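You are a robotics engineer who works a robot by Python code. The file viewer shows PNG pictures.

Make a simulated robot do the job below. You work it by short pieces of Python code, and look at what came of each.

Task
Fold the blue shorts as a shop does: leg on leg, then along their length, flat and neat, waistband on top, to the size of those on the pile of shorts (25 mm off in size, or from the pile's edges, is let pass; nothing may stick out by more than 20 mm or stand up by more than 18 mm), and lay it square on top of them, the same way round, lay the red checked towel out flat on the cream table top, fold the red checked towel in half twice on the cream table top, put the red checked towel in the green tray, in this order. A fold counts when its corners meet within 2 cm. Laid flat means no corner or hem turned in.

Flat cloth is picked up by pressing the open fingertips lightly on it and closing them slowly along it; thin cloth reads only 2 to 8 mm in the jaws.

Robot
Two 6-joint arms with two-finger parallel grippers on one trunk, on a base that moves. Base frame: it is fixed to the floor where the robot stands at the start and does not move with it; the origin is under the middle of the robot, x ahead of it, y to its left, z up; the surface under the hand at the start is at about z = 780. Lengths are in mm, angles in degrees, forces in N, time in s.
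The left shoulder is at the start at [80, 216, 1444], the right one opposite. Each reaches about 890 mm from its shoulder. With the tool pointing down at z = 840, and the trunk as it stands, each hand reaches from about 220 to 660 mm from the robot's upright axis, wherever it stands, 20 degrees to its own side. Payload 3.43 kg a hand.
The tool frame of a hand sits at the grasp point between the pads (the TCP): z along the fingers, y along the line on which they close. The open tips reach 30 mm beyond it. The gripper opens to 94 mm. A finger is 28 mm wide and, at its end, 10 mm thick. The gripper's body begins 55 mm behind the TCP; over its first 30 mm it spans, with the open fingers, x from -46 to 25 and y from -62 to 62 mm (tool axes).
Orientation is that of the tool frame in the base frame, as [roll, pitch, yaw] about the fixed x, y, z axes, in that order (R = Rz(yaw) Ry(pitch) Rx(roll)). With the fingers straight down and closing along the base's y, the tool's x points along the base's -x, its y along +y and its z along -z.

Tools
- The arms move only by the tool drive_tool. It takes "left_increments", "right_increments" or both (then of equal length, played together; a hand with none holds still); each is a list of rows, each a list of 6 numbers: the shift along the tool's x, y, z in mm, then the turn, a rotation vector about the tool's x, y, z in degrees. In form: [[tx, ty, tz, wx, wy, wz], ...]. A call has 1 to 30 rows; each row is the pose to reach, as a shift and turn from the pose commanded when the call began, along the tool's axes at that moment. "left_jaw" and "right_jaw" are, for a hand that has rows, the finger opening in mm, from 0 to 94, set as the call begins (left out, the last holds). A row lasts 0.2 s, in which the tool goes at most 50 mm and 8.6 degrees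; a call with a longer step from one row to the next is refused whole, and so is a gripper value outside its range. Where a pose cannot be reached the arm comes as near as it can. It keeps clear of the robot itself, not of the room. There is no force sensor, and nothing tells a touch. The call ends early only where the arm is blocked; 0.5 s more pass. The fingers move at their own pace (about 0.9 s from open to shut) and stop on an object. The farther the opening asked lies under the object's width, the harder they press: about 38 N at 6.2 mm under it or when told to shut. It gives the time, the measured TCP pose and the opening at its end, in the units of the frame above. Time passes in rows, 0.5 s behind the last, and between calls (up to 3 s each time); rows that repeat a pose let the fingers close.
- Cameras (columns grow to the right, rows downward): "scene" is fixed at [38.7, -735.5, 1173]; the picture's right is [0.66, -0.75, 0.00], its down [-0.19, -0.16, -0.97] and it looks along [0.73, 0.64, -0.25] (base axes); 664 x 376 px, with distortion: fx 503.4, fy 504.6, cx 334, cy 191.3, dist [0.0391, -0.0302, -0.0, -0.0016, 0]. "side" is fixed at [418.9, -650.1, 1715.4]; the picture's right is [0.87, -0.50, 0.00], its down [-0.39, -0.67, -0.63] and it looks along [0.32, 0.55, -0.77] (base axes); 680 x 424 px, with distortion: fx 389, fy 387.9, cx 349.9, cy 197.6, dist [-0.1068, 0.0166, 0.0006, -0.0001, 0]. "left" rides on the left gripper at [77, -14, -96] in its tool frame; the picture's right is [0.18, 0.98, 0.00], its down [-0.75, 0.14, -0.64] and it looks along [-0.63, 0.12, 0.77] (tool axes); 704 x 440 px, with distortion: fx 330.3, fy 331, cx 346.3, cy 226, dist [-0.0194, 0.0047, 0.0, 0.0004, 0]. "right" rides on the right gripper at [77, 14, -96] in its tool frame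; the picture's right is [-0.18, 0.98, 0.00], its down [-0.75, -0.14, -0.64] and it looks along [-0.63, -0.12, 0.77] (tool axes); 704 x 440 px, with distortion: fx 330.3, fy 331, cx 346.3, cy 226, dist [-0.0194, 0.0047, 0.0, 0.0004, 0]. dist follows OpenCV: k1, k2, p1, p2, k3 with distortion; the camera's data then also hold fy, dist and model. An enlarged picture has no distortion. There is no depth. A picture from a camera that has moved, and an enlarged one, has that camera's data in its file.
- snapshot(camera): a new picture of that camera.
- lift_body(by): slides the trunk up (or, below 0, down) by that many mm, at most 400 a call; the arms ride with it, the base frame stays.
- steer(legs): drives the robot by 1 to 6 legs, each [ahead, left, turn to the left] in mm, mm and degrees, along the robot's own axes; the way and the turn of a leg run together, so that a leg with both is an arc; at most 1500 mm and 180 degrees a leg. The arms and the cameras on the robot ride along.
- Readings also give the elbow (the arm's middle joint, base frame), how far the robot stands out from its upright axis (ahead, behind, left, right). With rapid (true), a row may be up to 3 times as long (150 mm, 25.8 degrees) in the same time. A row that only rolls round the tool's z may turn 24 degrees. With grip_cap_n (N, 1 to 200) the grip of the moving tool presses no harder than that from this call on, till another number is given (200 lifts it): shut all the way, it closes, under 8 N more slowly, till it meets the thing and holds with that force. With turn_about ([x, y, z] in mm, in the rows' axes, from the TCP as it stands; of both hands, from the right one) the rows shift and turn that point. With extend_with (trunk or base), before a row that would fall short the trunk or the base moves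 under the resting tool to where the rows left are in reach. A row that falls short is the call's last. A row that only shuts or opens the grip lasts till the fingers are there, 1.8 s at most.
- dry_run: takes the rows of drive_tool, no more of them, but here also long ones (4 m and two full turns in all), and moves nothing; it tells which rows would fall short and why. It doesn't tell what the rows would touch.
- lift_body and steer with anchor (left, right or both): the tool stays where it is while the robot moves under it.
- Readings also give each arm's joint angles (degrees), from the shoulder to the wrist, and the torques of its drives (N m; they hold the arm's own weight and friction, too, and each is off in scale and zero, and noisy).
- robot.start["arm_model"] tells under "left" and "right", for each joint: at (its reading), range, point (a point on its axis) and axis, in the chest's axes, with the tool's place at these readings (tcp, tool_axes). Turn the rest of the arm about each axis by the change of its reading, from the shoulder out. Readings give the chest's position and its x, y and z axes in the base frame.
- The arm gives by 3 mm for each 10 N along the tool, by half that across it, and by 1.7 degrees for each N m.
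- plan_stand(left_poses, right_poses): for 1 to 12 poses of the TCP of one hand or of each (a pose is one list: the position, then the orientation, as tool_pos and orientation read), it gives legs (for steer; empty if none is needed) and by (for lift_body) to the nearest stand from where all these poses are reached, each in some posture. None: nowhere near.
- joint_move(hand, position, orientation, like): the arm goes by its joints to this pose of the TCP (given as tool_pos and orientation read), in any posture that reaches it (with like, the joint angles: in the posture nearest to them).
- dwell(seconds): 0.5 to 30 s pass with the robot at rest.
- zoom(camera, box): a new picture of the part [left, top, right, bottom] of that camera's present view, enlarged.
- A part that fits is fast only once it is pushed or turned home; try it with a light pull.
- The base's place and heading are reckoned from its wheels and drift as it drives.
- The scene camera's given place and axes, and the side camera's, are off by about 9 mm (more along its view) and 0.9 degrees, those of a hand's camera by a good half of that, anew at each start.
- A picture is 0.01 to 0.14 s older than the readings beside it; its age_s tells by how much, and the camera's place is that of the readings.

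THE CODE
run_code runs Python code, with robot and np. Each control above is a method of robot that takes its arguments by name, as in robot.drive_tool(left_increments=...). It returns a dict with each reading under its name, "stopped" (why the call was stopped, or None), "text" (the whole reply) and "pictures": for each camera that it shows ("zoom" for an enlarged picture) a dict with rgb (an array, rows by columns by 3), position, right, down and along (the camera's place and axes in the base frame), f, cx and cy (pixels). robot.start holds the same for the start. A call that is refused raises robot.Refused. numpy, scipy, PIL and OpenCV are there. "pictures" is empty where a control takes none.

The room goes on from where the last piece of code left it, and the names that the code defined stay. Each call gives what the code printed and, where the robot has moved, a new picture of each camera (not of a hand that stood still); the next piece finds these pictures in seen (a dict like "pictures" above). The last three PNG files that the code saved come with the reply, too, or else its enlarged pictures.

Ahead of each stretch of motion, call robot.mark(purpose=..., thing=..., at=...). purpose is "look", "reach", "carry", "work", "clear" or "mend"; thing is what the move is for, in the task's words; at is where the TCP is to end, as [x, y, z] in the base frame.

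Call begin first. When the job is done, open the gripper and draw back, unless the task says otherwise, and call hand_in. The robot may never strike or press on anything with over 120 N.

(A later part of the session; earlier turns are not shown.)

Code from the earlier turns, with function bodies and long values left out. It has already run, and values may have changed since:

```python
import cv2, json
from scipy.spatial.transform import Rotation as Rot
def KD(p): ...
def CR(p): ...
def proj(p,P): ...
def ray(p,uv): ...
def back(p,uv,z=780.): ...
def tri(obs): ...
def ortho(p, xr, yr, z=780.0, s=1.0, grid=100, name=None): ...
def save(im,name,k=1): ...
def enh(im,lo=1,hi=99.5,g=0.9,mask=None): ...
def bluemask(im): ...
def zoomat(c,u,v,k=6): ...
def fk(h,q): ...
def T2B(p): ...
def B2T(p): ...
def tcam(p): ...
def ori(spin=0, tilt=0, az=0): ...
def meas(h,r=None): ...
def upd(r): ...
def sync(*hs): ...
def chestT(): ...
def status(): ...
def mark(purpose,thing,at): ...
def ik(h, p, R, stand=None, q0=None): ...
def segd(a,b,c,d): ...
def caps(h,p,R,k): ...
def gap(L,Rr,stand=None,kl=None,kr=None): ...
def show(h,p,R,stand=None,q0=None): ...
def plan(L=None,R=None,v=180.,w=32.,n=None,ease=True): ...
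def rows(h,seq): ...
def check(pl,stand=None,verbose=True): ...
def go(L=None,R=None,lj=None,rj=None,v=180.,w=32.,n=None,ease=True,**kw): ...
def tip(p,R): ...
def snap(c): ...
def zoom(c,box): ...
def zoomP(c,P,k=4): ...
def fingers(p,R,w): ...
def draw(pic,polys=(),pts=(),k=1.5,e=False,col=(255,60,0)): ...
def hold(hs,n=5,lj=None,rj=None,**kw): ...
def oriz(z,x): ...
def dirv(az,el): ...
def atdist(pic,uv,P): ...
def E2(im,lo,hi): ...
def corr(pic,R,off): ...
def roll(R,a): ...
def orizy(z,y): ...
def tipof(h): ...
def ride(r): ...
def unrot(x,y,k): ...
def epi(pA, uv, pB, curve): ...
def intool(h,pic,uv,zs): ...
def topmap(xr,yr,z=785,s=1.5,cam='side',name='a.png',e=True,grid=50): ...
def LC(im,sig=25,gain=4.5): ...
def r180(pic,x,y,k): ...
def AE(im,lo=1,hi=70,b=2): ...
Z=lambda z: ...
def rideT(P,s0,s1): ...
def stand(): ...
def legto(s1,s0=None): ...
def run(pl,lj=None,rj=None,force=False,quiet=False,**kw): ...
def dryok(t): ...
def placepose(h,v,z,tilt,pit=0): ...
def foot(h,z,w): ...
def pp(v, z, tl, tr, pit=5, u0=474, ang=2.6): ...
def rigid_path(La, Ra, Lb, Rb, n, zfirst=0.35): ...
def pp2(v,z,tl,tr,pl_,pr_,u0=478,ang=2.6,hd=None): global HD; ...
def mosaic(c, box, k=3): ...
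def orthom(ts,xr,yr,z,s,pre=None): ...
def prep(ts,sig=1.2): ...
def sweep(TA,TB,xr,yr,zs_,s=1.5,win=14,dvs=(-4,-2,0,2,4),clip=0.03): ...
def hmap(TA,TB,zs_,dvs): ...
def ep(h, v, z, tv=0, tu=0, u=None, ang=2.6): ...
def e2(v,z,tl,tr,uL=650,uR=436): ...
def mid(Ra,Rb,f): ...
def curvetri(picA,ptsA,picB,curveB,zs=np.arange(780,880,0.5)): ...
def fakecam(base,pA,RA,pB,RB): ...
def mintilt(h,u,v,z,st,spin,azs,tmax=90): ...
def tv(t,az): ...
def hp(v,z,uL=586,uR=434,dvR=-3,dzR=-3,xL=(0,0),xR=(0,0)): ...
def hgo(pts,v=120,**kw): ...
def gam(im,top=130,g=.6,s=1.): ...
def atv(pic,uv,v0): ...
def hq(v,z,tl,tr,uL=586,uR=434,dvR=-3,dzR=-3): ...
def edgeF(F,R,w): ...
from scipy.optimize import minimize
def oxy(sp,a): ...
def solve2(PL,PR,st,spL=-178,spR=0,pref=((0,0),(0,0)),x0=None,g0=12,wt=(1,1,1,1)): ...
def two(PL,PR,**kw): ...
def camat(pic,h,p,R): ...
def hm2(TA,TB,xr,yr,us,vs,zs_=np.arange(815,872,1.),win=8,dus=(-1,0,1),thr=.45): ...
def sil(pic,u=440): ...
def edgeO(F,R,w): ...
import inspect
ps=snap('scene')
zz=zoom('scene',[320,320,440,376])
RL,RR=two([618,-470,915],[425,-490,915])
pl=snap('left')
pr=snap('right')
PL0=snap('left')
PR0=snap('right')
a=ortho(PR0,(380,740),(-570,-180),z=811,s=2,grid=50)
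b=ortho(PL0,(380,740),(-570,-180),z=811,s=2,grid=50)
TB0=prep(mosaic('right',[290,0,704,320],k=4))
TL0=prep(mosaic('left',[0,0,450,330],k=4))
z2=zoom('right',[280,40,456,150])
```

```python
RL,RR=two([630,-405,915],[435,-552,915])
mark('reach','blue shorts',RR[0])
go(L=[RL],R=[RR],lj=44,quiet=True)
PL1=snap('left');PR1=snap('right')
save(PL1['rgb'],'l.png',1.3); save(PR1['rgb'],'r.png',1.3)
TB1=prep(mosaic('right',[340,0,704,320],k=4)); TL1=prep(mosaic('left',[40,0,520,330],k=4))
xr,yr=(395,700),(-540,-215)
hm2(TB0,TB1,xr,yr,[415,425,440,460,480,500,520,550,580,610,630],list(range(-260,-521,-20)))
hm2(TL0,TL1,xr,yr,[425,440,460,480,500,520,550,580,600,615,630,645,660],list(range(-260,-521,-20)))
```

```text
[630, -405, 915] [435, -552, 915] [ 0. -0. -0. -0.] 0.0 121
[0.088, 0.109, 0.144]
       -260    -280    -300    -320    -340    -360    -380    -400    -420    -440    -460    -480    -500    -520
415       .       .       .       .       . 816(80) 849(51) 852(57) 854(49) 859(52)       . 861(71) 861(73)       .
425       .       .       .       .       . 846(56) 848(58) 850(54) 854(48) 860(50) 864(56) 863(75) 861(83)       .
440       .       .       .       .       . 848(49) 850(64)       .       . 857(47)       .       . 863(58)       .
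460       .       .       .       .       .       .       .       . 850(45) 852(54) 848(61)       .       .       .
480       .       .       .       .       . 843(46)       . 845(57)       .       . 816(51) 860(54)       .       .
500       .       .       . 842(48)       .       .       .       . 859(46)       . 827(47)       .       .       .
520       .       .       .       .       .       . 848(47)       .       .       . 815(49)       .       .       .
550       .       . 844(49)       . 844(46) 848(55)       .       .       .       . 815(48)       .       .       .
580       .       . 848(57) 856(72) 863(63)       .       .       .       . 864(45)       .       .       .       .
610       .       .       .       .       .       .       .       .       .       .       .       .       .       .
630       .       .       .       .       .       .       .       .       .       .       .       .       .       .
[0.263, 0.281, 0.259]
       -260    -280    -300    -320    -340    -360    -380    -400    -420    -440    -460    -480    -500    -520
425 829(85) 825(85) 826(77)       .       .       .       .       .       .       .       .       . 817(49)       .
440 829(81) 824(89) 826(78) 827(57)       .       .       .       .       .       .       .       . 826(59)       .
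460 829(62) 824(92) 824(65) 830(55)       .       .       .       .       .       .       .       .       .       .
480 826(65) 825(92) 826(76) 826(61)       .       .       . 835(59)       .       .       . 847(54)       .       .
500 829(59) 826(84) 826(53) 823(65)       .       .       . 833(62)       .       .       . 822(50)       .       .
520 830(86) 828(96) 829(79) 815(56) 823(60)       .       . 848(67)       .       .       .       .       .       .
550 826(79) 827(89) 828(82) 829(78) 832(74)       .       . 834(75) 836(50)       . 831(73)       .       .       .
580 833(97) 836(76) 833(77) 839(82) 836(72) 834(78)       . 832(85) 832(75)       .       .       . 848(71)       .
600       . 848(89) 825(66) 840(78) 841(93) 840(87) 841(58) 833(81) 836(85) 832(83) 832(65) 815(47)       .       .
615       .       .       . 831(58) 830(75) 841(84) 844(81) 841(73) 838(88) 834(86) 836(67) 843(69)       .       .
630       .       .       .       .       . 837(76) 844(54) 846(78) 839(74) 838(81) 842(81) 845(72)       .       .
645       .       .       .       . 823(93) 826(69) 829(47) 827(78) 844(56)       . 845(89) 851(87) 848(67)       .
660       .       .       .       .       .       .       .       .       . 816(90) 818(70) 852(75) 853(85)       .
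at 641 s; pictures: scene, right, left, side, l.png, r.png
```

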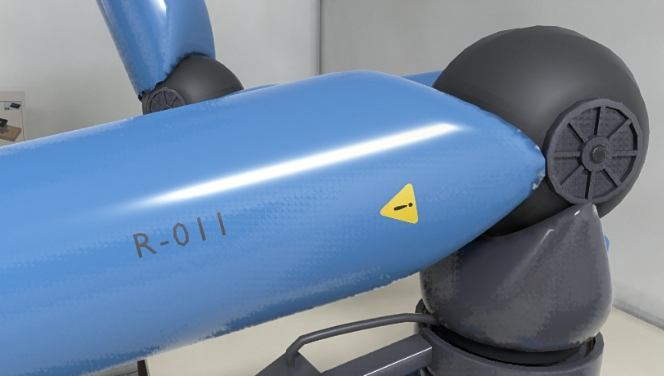

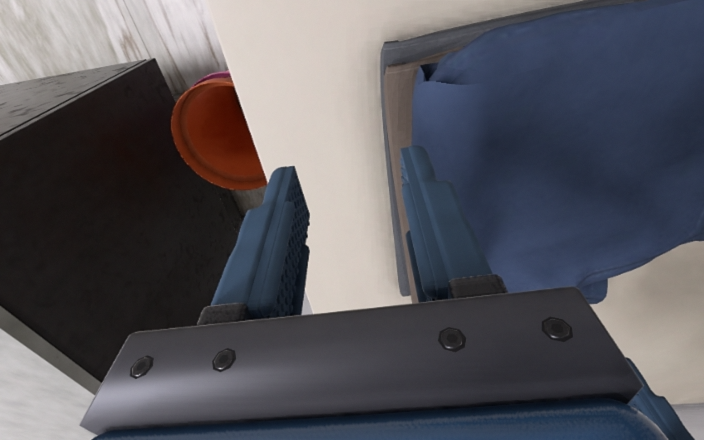

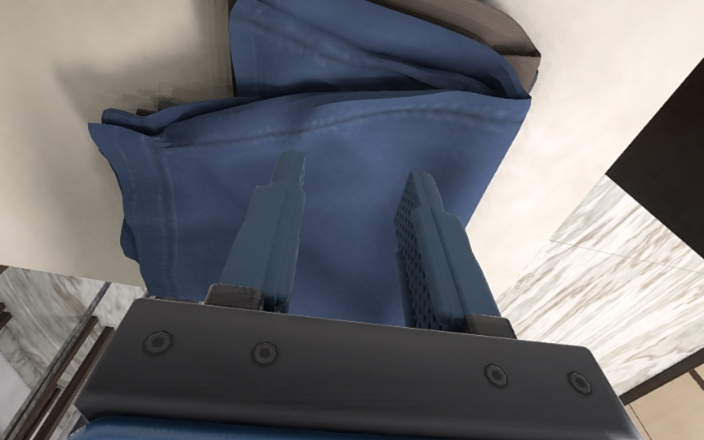

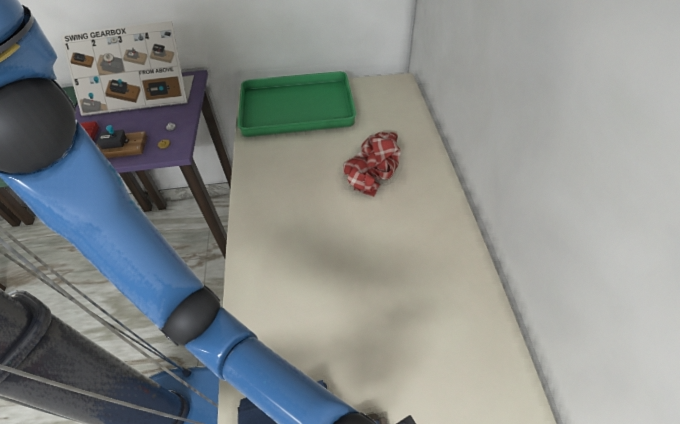

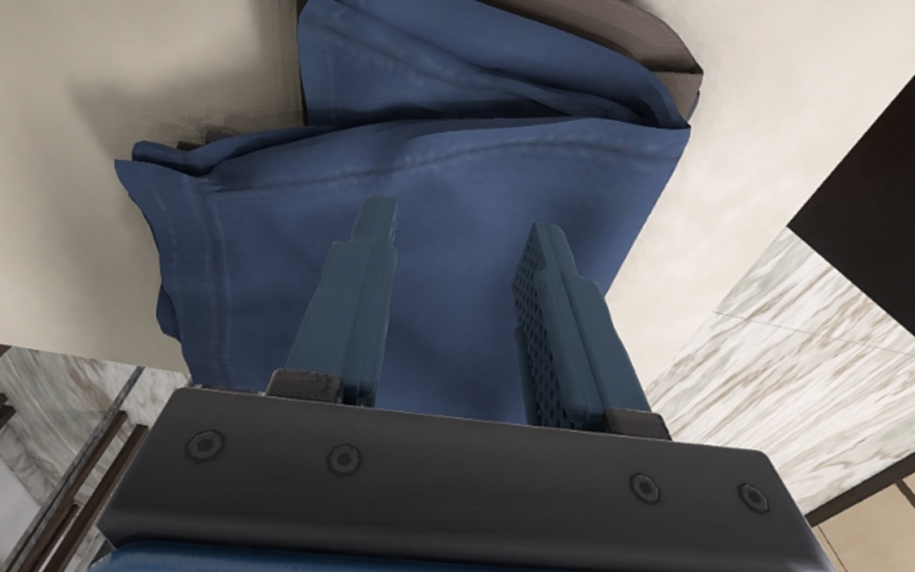

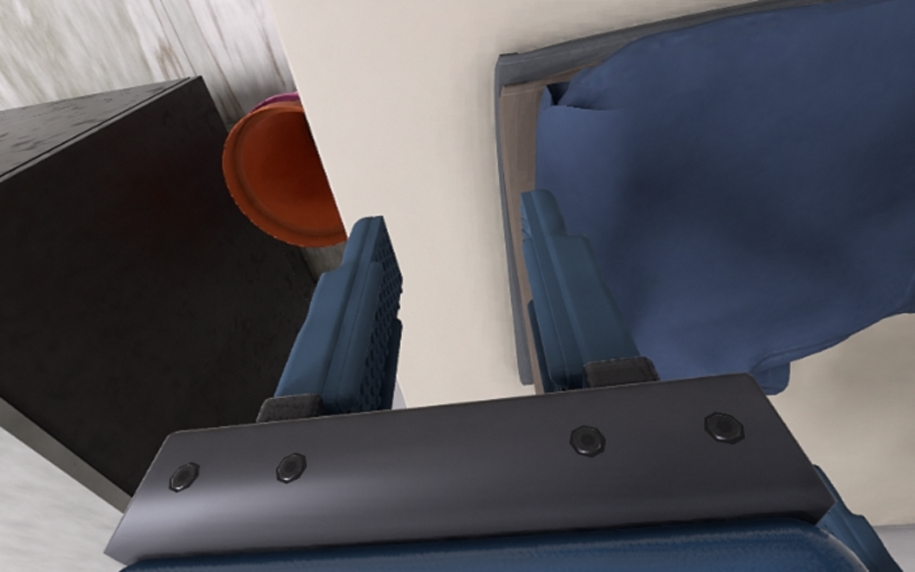

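```python
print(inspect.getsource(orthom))
def best(T,P):
    # tile that holds P nearest its middle
    d=[];
    for t in T:
        uv=proj(t,np.array(P,float));H,W=t['rgb'].shape[:2];d.append(min(uv[0],W-uv[0],uv[1],H-uv[1]))
    return T[int(np.argmax(d))],max(d)
def patch(t,u,v,z,r=14,s=2):
    us=np.arange(u+r,u-r,-1/s);vs=np.arange(v+r,v-r,-1/s);U,V=np.meshgrid(us,vs,indexing='ij')
    uv=proj(t,np.stack([U,V,np.full_like(U,z)],-1)).astype(np.float32)
    return cv2.remap(t['g'],uv[...,0],uv[...,1],cv2.INTER_LINEAR,borderMode=cv2.BORDER_REPLICATE)
def pm(TA,TB,u,v,z0,r=12,dz=25):
    ta,da=best(TA,[u,v,z0]);tb,db=best(TB,[u,v,z0]);uv=proj(ta,np.array([u,v,z0],float));bst=(-1,)
    for z in np.arange(z0-dz,z0+dz,1.):
        P=back(ta,uv,z);a=patch(ta,P[0],P[1],z,r);a=a-a.mean()
        for du in np.arange(-3,3.1,.5):
            b=patch(tb,P[0]+du,P[1],z,r);b=b-b.mean();c=(a*b).sum()/np.sqrt((a*a).sum()*(b*b).sum()+1e-12)
            if c>bst[0]:bst=(c,P,du)
    print((u,v,z0),'->',np.round(bst[1],1),'c %.2f du %.1f edge %d %d'%(bst[0],bst[2],da,db));return bst[1]
for P in [(419,-523,808),(403,-520,790),(421,-503,822),(430,-500,845),(420,-490,850),(415,-470,850),(415,-440,845),(412,-400,840),(415,-360,835),(600,-300,840),(590,-380,835)]:
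    pm(TB0,TB1,*P,r=9)
print()
for P in [(680,-515,811),(660,-510,850),(645,-500,850),(640,-470,845),(630,-420,838),(620,-380,840),(595,-320,838),(575,-280,832),(520,-275,828),(460,-275,826),(625,-335,815)]:
    pm(TL0,TL1,*P,r=9)
print(PR0['position'],PR1['position'],PL0['position'],PL1['position'])
```

```text
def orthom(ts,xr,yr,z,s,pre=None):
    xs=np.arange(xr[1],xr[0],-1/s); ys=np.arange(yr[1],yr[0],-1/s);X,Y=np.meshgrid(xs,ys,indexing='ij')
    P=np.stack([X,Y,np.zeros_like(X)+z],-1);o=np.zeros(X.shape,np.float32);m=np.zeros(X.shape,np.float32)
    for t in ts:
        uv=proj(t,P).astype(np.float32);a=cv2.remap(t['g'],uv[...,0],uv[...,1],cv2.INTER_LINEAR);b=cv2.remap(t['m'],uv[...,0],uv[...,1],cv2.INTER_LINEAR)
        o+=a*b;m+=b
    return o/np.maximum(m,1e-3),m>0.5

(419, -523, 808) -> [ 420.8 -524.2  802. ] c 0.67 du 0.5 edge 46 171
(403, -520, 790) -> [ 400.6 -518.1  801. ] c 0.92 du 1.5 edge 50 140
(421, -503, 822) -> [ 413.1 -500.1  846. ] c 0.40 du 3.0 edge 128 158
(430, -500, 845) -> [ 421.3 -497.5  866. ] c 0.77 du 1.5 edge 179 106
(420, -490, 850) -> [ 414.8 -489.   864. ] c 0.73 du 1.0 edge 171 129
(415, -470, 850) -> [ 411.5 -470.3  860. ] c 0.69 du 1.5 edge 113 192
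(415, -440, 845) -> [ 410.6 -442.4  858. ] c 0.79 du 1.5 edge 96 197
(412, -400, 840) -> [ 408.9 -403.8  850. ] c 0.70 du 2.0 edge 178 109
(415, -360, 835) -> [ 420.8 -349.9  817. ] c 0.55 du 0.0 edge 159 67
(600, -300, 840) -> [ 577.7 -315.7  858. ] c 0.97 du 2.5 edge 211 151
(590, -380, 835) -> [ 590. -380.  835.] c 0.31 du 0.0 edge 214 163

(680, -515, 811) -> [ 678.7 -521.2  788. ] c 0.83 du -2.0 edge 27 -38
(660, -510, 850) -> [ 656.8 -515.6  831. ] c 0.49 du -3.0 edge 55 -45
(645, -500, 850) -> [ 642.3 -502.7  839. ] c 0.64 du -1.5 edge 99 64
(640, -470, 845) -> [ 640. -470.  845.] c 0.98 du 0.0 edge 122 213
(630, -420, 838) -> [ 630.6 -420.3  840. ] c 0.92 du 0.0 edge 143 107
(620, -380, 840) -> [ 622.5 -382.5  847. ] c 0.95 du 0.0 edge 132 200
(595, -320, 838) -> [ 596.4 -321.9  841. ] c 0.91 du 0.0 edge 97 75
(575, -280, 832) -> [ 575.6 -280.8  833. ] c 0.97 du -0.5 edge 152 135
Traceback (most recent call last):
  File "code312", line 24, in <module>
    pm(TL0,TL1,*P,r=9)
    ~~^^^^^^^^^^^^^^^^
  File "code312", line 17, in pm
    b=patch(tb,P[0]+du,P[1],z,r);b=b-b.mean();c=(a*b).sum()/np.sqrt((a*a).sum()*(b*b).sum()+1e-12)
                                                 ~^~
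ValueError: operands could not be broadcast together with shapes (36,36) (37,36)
at 641 s; pictures: none, as the robot has not moved
```

```python
def gimg(p,sig=.7,big=8):
    g=np.log(p['rgb'].astype(np.float32).mean(2)+3);return cv2.GaussianBlur(g,(0,0),sig)-cv2.GaussianBlur(g,(0,0),big)
def rotpic(p,rv,dt=(0,0,0)):
    q=dict(p);Rm=Rot.from_rotvec(np.radians(rv)).as_matrix()
    for k in('right','down','along'): q[k]=Rm@np.array(p[k])
    q['position']=np.array(p['position'])+dt;return q
def planefit(A,B,regions,x0=(0,0,0)):
    # regions: list of (pixel mask in A, z); returns the turn of B that aligns them
    ga,gb=gimg(A),gimg(B);D=[]
    for m,z in regions:
        ys,xs=np.nonzero(m);P=np.array([back(A,(x,y),z) for x,y in zip(xs[::3],ys[::3])]);a=ga[ys[::3],xs[::3]]
        uv=proj(B,P);ok=(uv[:,0]>6)&(uv[:,1]>6)&(uv[:,0]<698)&(uv[:,1]<434);D.append((P[ok],a[ok]-a[ok].mean()))
    from scipy.ndimage import map_coordinates
    def f(x,v=False):
        Bq=rotpic(B,x);c=[]
        for P,a in D:
            uv=proj(Bq,P);b=map_coordinates(gb,[uv[:,1],uv[:,0]],order=1,mode='nearest');b=b-b.mean();c.append((a*b).sum()/np.sqrt((a*a).sum()*(b*b).sum()))
        return c if v else -sum(c)
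    r=minimize(f,np.array(x0,float),method='Nelder-Mead',options=dict(xatol=.005,fatol=1e-4,initial_simplex=np.array(x0)+np.vstack([np.zeros(3),np.eye(3)*.25])))
    print('turn',np.round(r.x,3),np.round(f(np.zeros(3),True),2),np.round(f(r.x,True),2));return r.x
def pmask(poly,sh=(440,704)):
    m=np.zeros(sh,np.uint8);cv2.fillPoly(m,[np.array(poly,np.int32)],1);return m>0
xR=planefit(PR0,PR1,[(pmask([(4,14),(100,14),(118,58),(4,80)]),0.)])
print(PR0['along'],PR1['along'],PR0['right'],PR1['right'])
```

```text
turn [-0.   0.1  0.1] [1.] [1.]
[ 0.6 -0.1 -0.8] [ 0.6 -0.1 -0.8] [ 0.2  1.  -0. ] [ 0.2  1.  -0. ]
at 641 s; pictures: none, as the robot has not moved
```

```python
np.set_printoptions(precision=3,suppress=True)
print(xR)
def patch(t,u,v,z,r=14,s=2):
    o=-(np.arange(2*r*s)/s-r);U,V=np.meshgrid(u+o,v+o,indexing='ij')
    uv=proj(t,np.stack([U,V,np.full_like(U,z)],-1)).astype(np.float32)
    return cv2.remap(t['g'],uv[...,0],uv[...,1],cv2.INTER_LINEAR,borderMode=cv2.BORDER_REPLICATE)
xR=planefit(PR0,PR1,[(pmask([(4,14),(100,14),(118,58),(4,80)]),0.)])
TB1c=[rotpic(t,xR) for t in TB1]
for P in [(419,-523,808),(403,-520,790),(421,-503,822),(430,-500,845),(420,-490,850),(415,-470,850),(415,-440,845),(412,-400,840),(415,-360,835),(600,-300,840),(570,-275,835),(540,-270,830)]:
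    pm(TB0,TB1c,*P,r=9)
print(PR0['position'],PR1['position'],PL0['position'],PL1['position'])
print(PR0['along'],PR1['along'],PR0['right'],PR1['right'])
xr,yr=(395,620),(-540,-300)
a=ortho(best(TB0,[425,-480,850])[0],(395,470),(-540,-420),z=850,s=6,grid=10);b=ortho(best(TB1c,[425,-480,850])[0],(395,470),(-540,-420),z=850,s=6,grid=10)
save(np.vstack([gam(a),gam(b)]),'a.png')
```

```text
[-0.037  0.105  0.062]
turn [-0.037  0.105  0.062] [0.98] [1.]
(419, -523, 808) -> [ 421.1 -524.4  801. ] c 0.67 du 0.0 edge 46 168
(403, -520, 790) -> [ 400.8 -518.3  800. ] c 0.92 du 1.0 edge 50 143
(421, -503, 822) -> [ 413.1 -500.1  846. ] c 0.42 du 3.0 edge 128 155
(430, -500, 845) -> [ 421.7 -497.7  865. ] c 0.77 du 1.0 edge 179 109
(420, -490, 850) -> [ 414.1 -488.9  866. ] c 0.73 du 1.0 edge 171 125
(415, -470, 850) -> [ 411.9 -470.3  859. ] c 0.70 du 1.0 edge 113 189
(415, -440, 845) -> [ 410.6 -442.4  858. ] c 0.79 du 1.0 edge 96 201
(412, -400, 840) -> [ 409.5 -403.   848. ] c 0.68 du 1.0 edge 178 113
(415, -360, 835) -> [ 420.5 -350.5  818. ] c 0.54 du -0.5 edge 159 72
(600, -300, 840) -> [ 577.7 -315.7  858. ] c 0.97 du 1.0 edge 211 151
(570, -275, 835) -> [ 596.6 -250.8  810. ] c 0.20 du -3.0 edge 104 -28
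(540, -270, 830) -> [ 518.4 -293.3  854. ] c -0.01 du -3.0 edge 190 -115
[ 348.162 -476.794 1043.3  ] [ 357.092 -535.202 1044.1  ] [ 692.88  -452.815 1043.2  ] [ 705.855 -386.959 1042.   ]
[ 0.628 -0.118 -0.77 ] [ 0.628 -0.12  -0.769] [ 0.178  0.984 -0.005] [ 0.181  0.984 -0.006]
at 641 s; pictures: a.png
```

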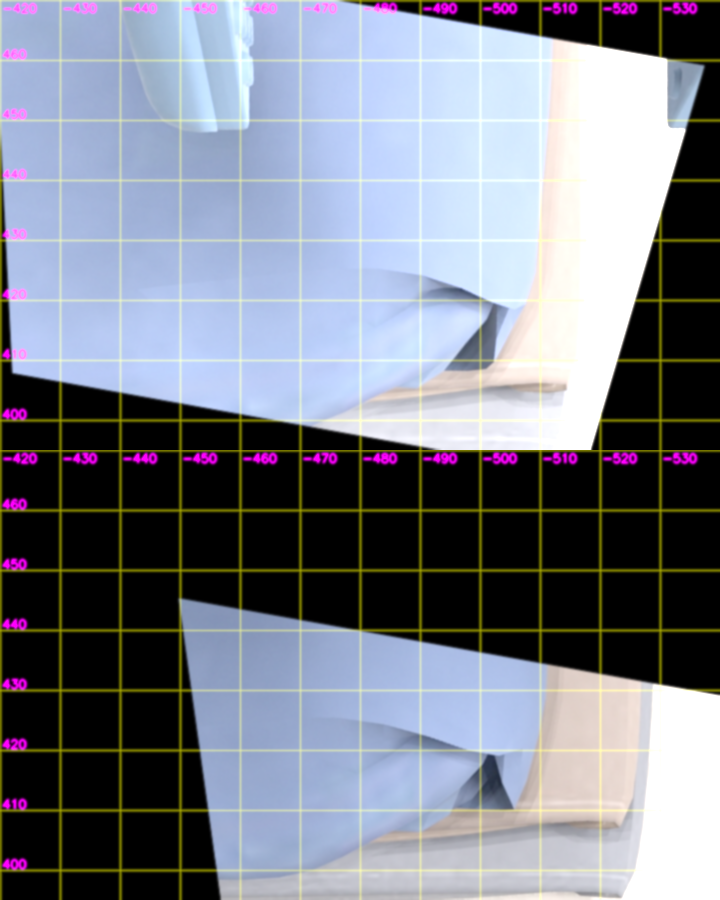

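```python
np.set_printoptions(precision=1,suppress=True)
RR=oxy(0,[8,38])
mark('mend','blue shorts',edgeF([530,-507,817],RR,50)[0])
W_=[edgeF([500,-560,862],oxy(0,[5,25]),50),edgeF([528,-538,828],RR,50),edgeF([530,-521,818],RR,50)]
for w_ in W_: show('right',*w_)
go(R=W_,rj=50,v=130)
save(snap('right')['rgb'],'r.png',1.3); save(snap('left')['rgb'],'l.png',1.3)
```

```text
right [ 497. -550.  900.] q [-10.  18.   0.  70.  25. -93. -25.] margin 22(j6) D 601 elbow z 1137 OK
right [ 523. -537.  867.] q [ -8.  27.   0.  43.  38. -84. -35.] margin 31(j6) D 659 elbow z 1166 OK
right [ 525. -520.  857.] q [-10.  27.   0.  42.  38. -81. -35.] margin 34(j6) D 662 elbow z 1166 OK
right rows 8 margin 13 (j6 row 0) Dmax 662 elbow zmin 1116 dq 13 q end [-10.  27.   0.  42.  38. -81. -35.]
arm gap 81 row 7
left [ 631.4 -403.8  944.8] err [ 1.5  1.2 -0.2] ang 0.3 w 43.6 q [-9.5, 14.8, 0.0, 85.2, -0.3, -99.8, -133.3]
right [ 524.3 -517.4  858.9] err [-0.7  2.3  2.2] ang 0.3 w 50.1 q [-10.3, 26.7, 0.0, 42.5, 38.1, -81.7, -34.7]
chest [ 121.3 -219.8 1470.9] hdg -35.2 t 643.1 stopped None
at 643 s; pictures: scene, right, side, r.png, l.png
```

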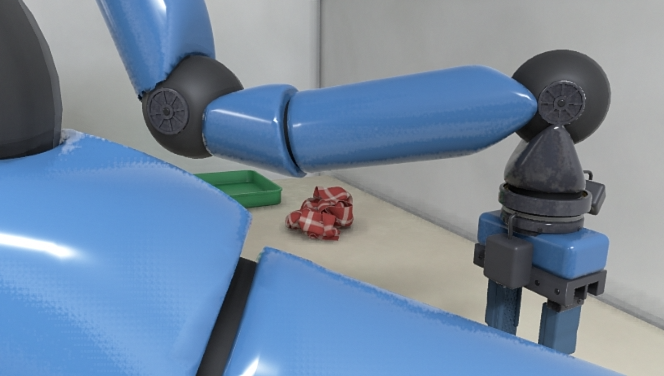

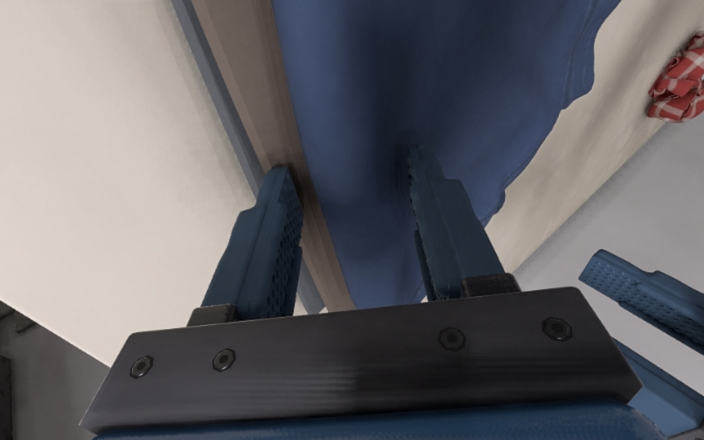

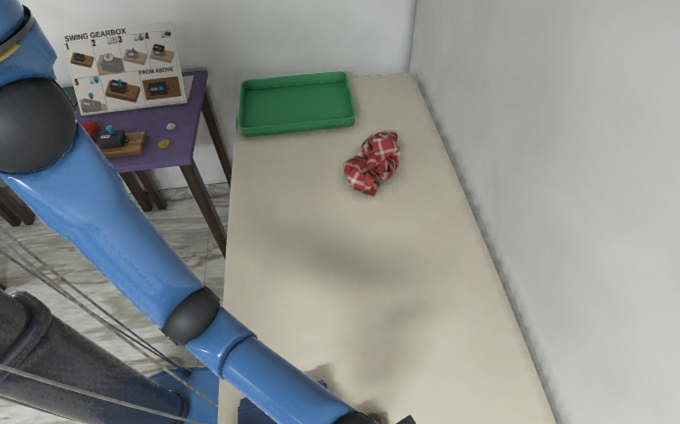

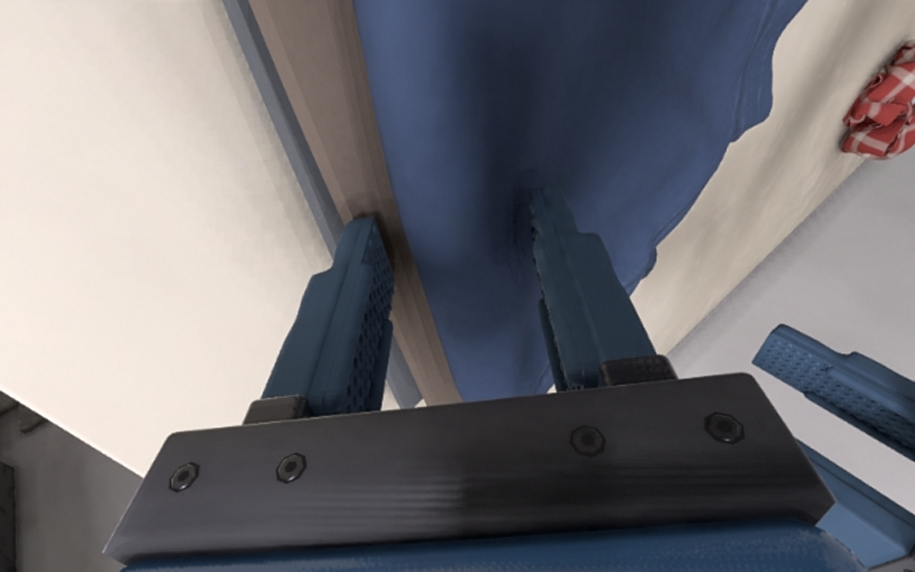

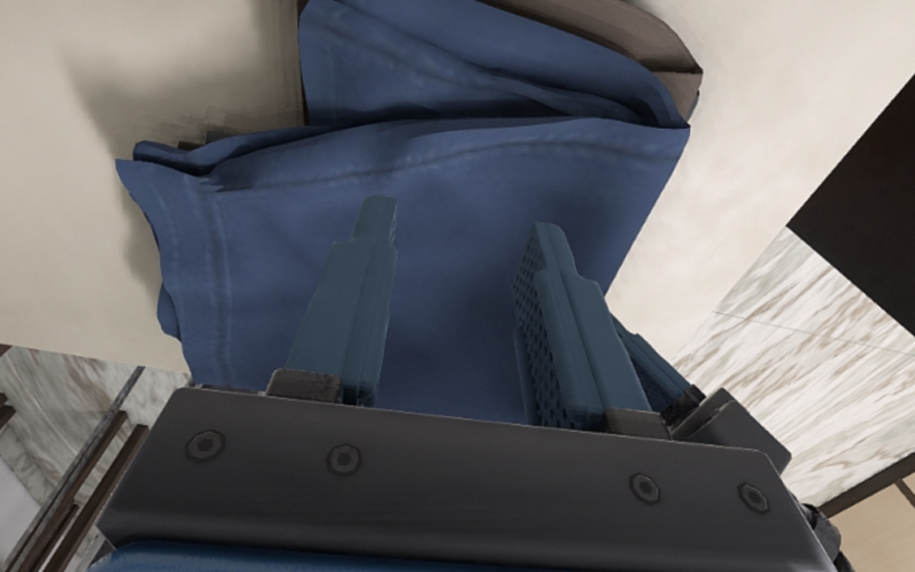

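```python
go(R=[edgeF([530,-508,819],RR,50)],v=50,quiet=True)
r=hold(['right'],7,rj=0,grip_cap_n=8); status()
save(snap('right')['rgb'],'r.png',1.3); PL2=snap('left'); save(PL2['rgb'],'l.png',1.3)
```

```text
left [ 631.6 -403.9  944.5] err [ 1.7  1.1 -0.5] ang 0.3 w 43.6 q [-9.4, 14.8, 0.0, 85.1, -0.3, -99.8, -133.3]
right [ 524.7 -506.2  859.3] err [-0.3  0.5  1.6] ang 0.4 w 11.8 q [-11.7, 25.6, 0.0, 44.7, 38.1, -82.0, -33.2]
chest [ 121.5 -220.  1470.8] hdg -35.2 t 648.7 stopped None
at 649 s; pictures: scene, right, side, r.png, l.png
```

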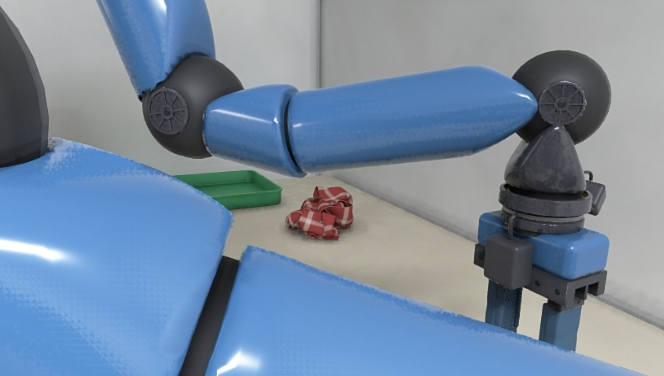

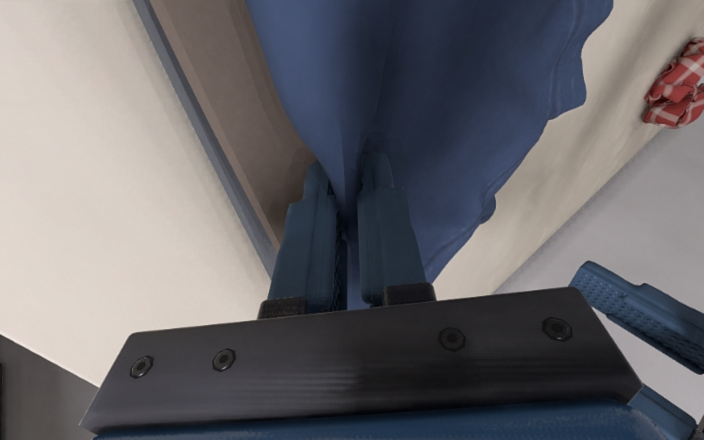

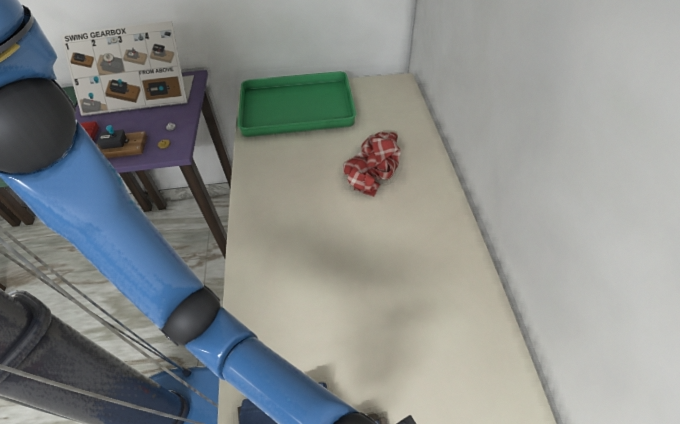

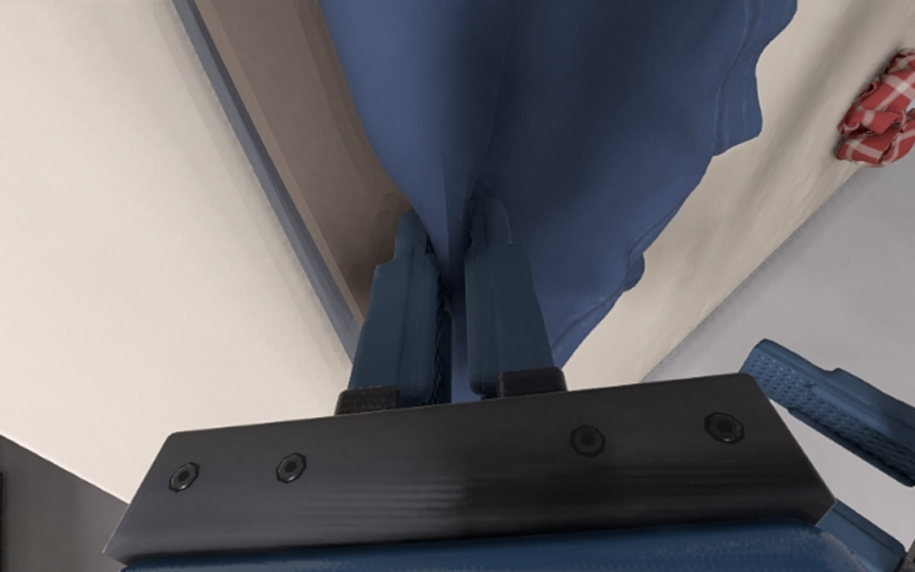

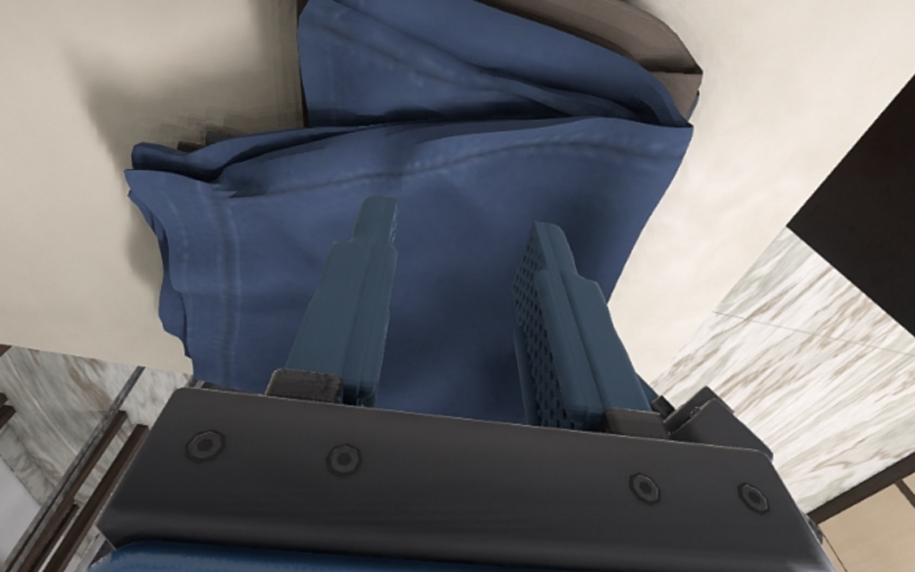

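```python
t0=tipof('right');print(t0)
mark('mend','blue shorts',tip(t0+[0,-14,-3],RR)[0])
go(R=[tip(t0+[0,-14,-3],RR)],v=25,quiet=True);status()
PL3=snap('left'); 
xr,yr=(380,720),(-560,-190)
save(np.hstack([ortho(PL1,xr,yr,z=825,s=2,grid=50),ortho(PL3,xr,yr,z=825,s=2,grid=50)]),'a.png')
save(gam(zoom('left',[70,60,290,300])['rgb']),'b.png',1.5)
```

```text
[ 528.9 -488.3  834.3]
left [ 631.7 -403.8  944.5] err [ 1.7  1.2 -0.5] ang 0.3 w 43.6 q [-9.4, 14.8, 0.0, 85.1, -0.3, -99.8, -133.3]
right [ 524.6 -519.8  856.4] err [-0.4  0.9  1.7] ang 0.3 w 10.8 q [-10.0, 27.3, 0.0, 41.0, 38.3, -81.2, -36.0]
chest [ 121.5 -219.9 1470.8] hdg -35.2 t 651.5 stopped None
at 652 s; pictures: scene, right, side, a.png, b.png
```

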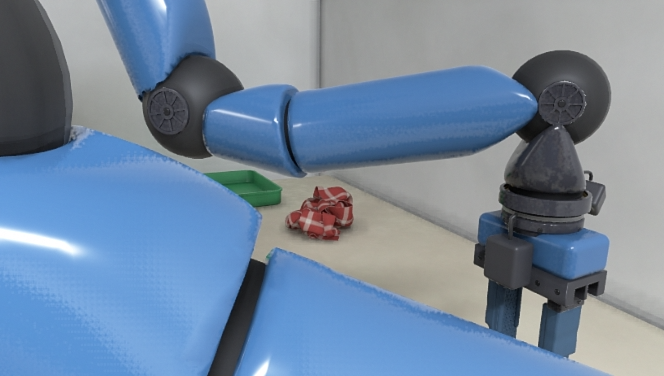

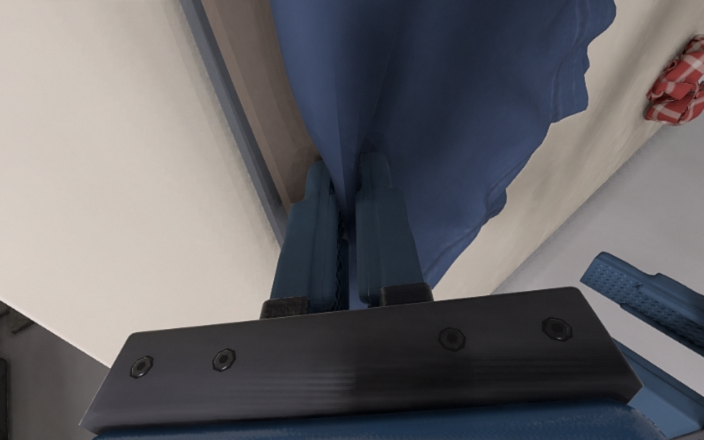

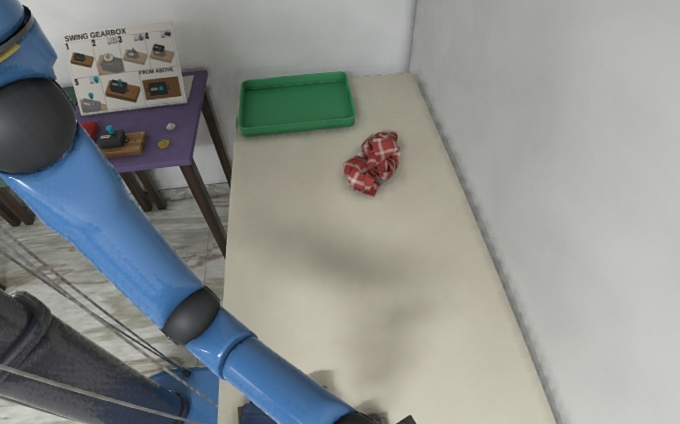

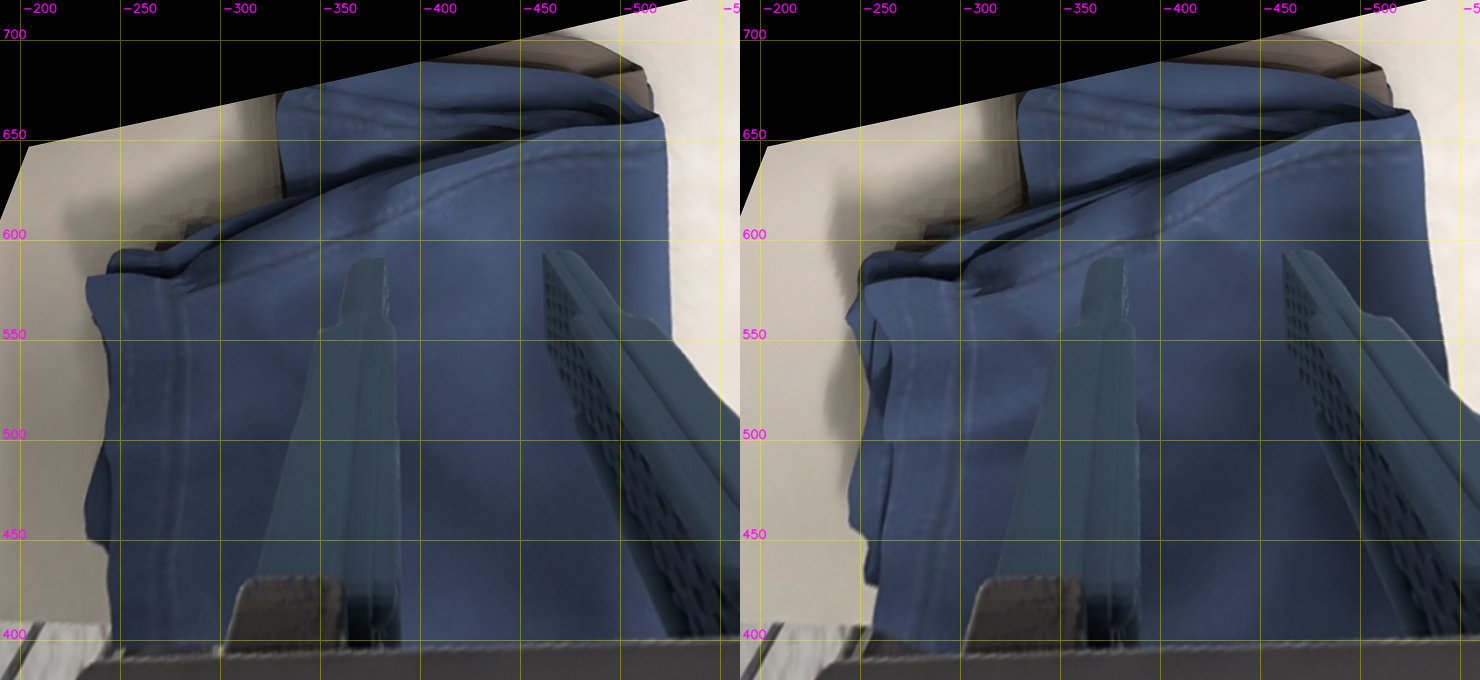

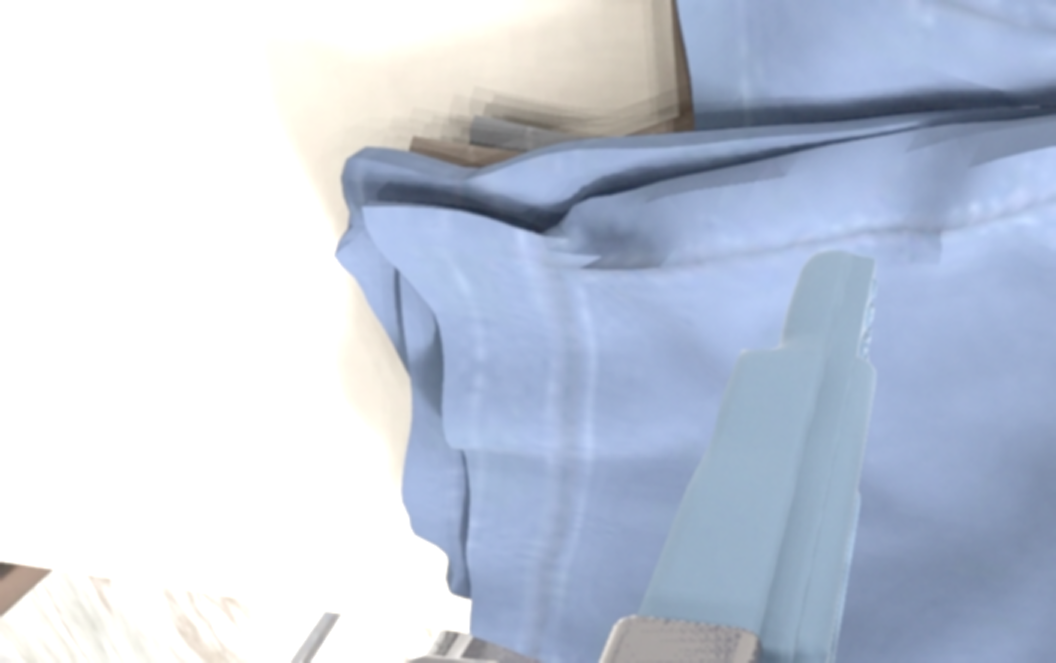

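```python
t0=tipof('right');print(t0)
go(R=[tip(t0+[0,-8,-2],RR)],v=25,quiet=True);status()
PL4=snap('left'); 
save(np.hstack([ortho(PL3,xr,yr,z=825,s=2,grid=50),ortho(PL4,xr,yr,z=825,s=2,grid=50)]),'a.png')
```

```text
[ 528.9 -502.3  831.3]
left [ 631.6 -403.7  944.6] err [ 1.7  1.3 -0.4] ang 0.3 w 43.6 q [-9.4, 14.8, 0.0, 85.1, -0.3, -99.8, -133.3]
right [ 524.3 -527.   854.8] err [-0.7  1.7  2.1] ang 0.3 w 10.8 q [-9.2, 28.7, 0.0, 38.1, 38.3, -80.6, -37.4]
chest [ 121.6 -219.8 1470.8] hdg -35.2 t 652.5 stopped None
at 652 s; pictures: scene, right, side, a.png
```

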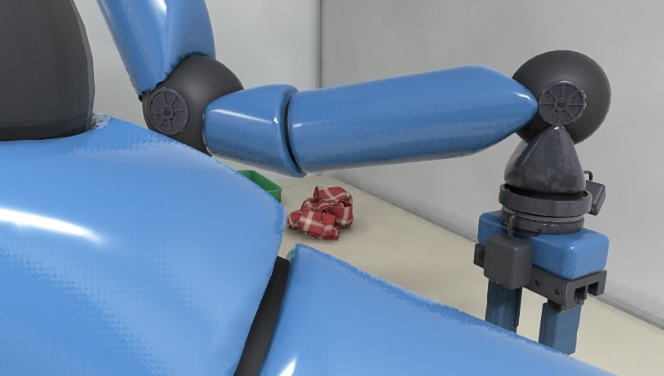

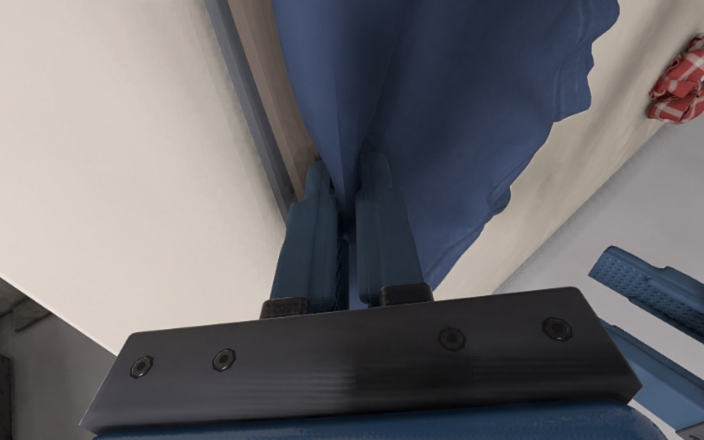

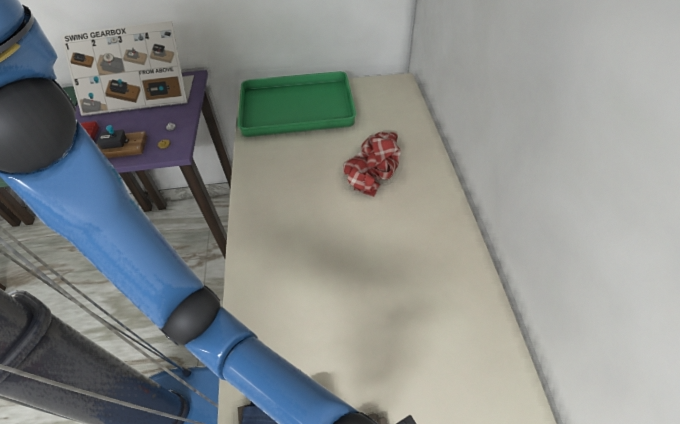

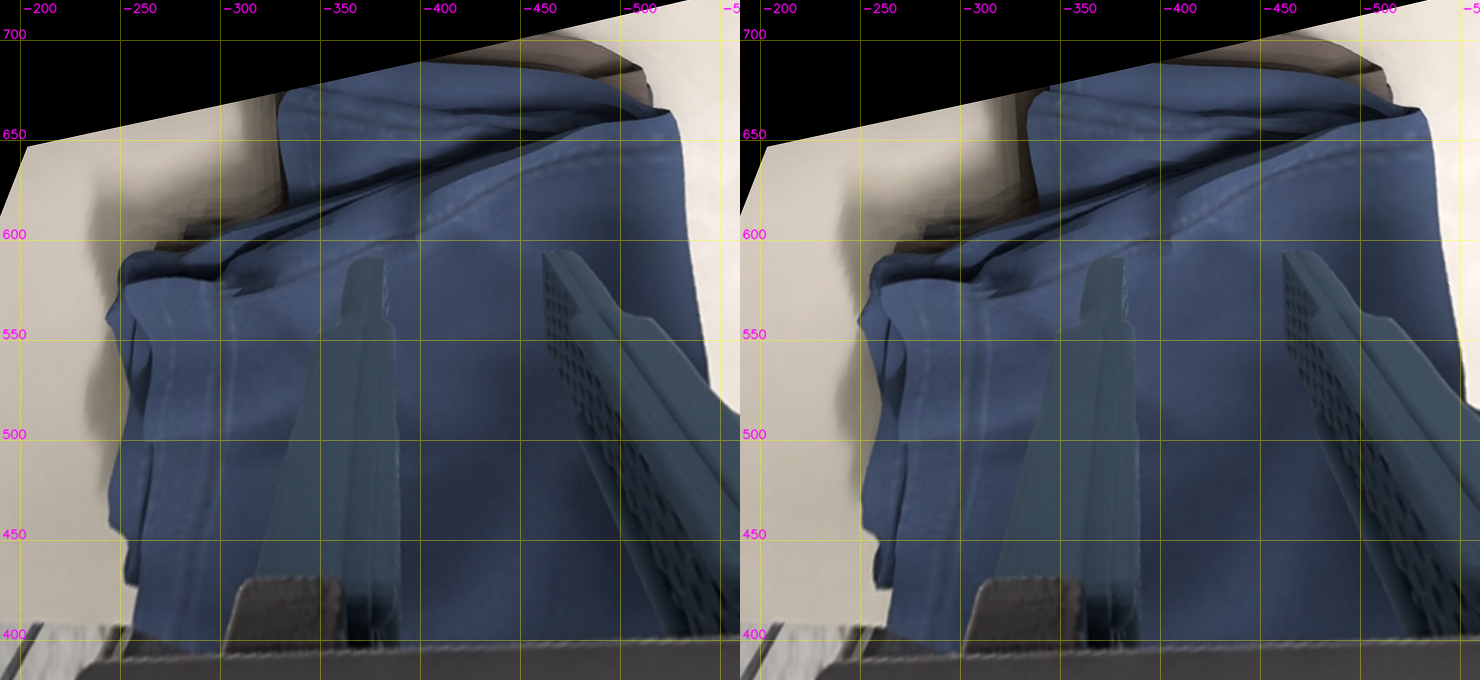

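```python
t0=tipof('right')
hold(['right'],2,rj=40,grip_cap_n=200)
RV=tip([435,-552,915],oxy(0,[0,0]))
W_=[tip(t0+[0,-12,6],RR),tip(t0+[-8,-36,26],oxy(0,[8,33])),tip([480,-555,890],oxy(0,[4,15])),RV]
mark('clear','blue shorts',RV[0])
go(R=W_,v=110)
PR2=snap('right');PL5=snap('left')
TB2=prep(mosaic('right',[340,0,704,320],k=4))
save(np.hstack([ortho(PR2,xr,yr,z=825,s=2,grid=50),ortho(PL5,xr,yr,z=825,s=2,grid=50)]),'a.png')
save(gam(zoom('right',[350,10,570,150])['rgb']),'b.png',1.5)
```

```text
right rows 9 margin 12 (j6 row 8) Dmax 668 elbow zmin 1114 dq 11 q end [ -19.    5.    0.   98.    0. -103.  -16.]
arm gap 92 row 0
left [ 631.5 -403.9  944.7] err [ 1.5  1.1 -0.3] ang 0.3 w 43.6 q [-9.4, 14.8, 0.0, 85.1, -0.3, -99.8, -133.3]
right [ 434.  -550.8  947.3] err [-1.   1.2  2.3] ang 0.1 w 39.7 q [-18.8, 5.2, 0.0, 98.1, 0.0, -103.3, -16.4]
chest [ 121.3 -219.9 1470.9] hdg -35.2 t 655.6 stopped None
at 656 s; pictures: scene, right, side, a.png, b.png
```

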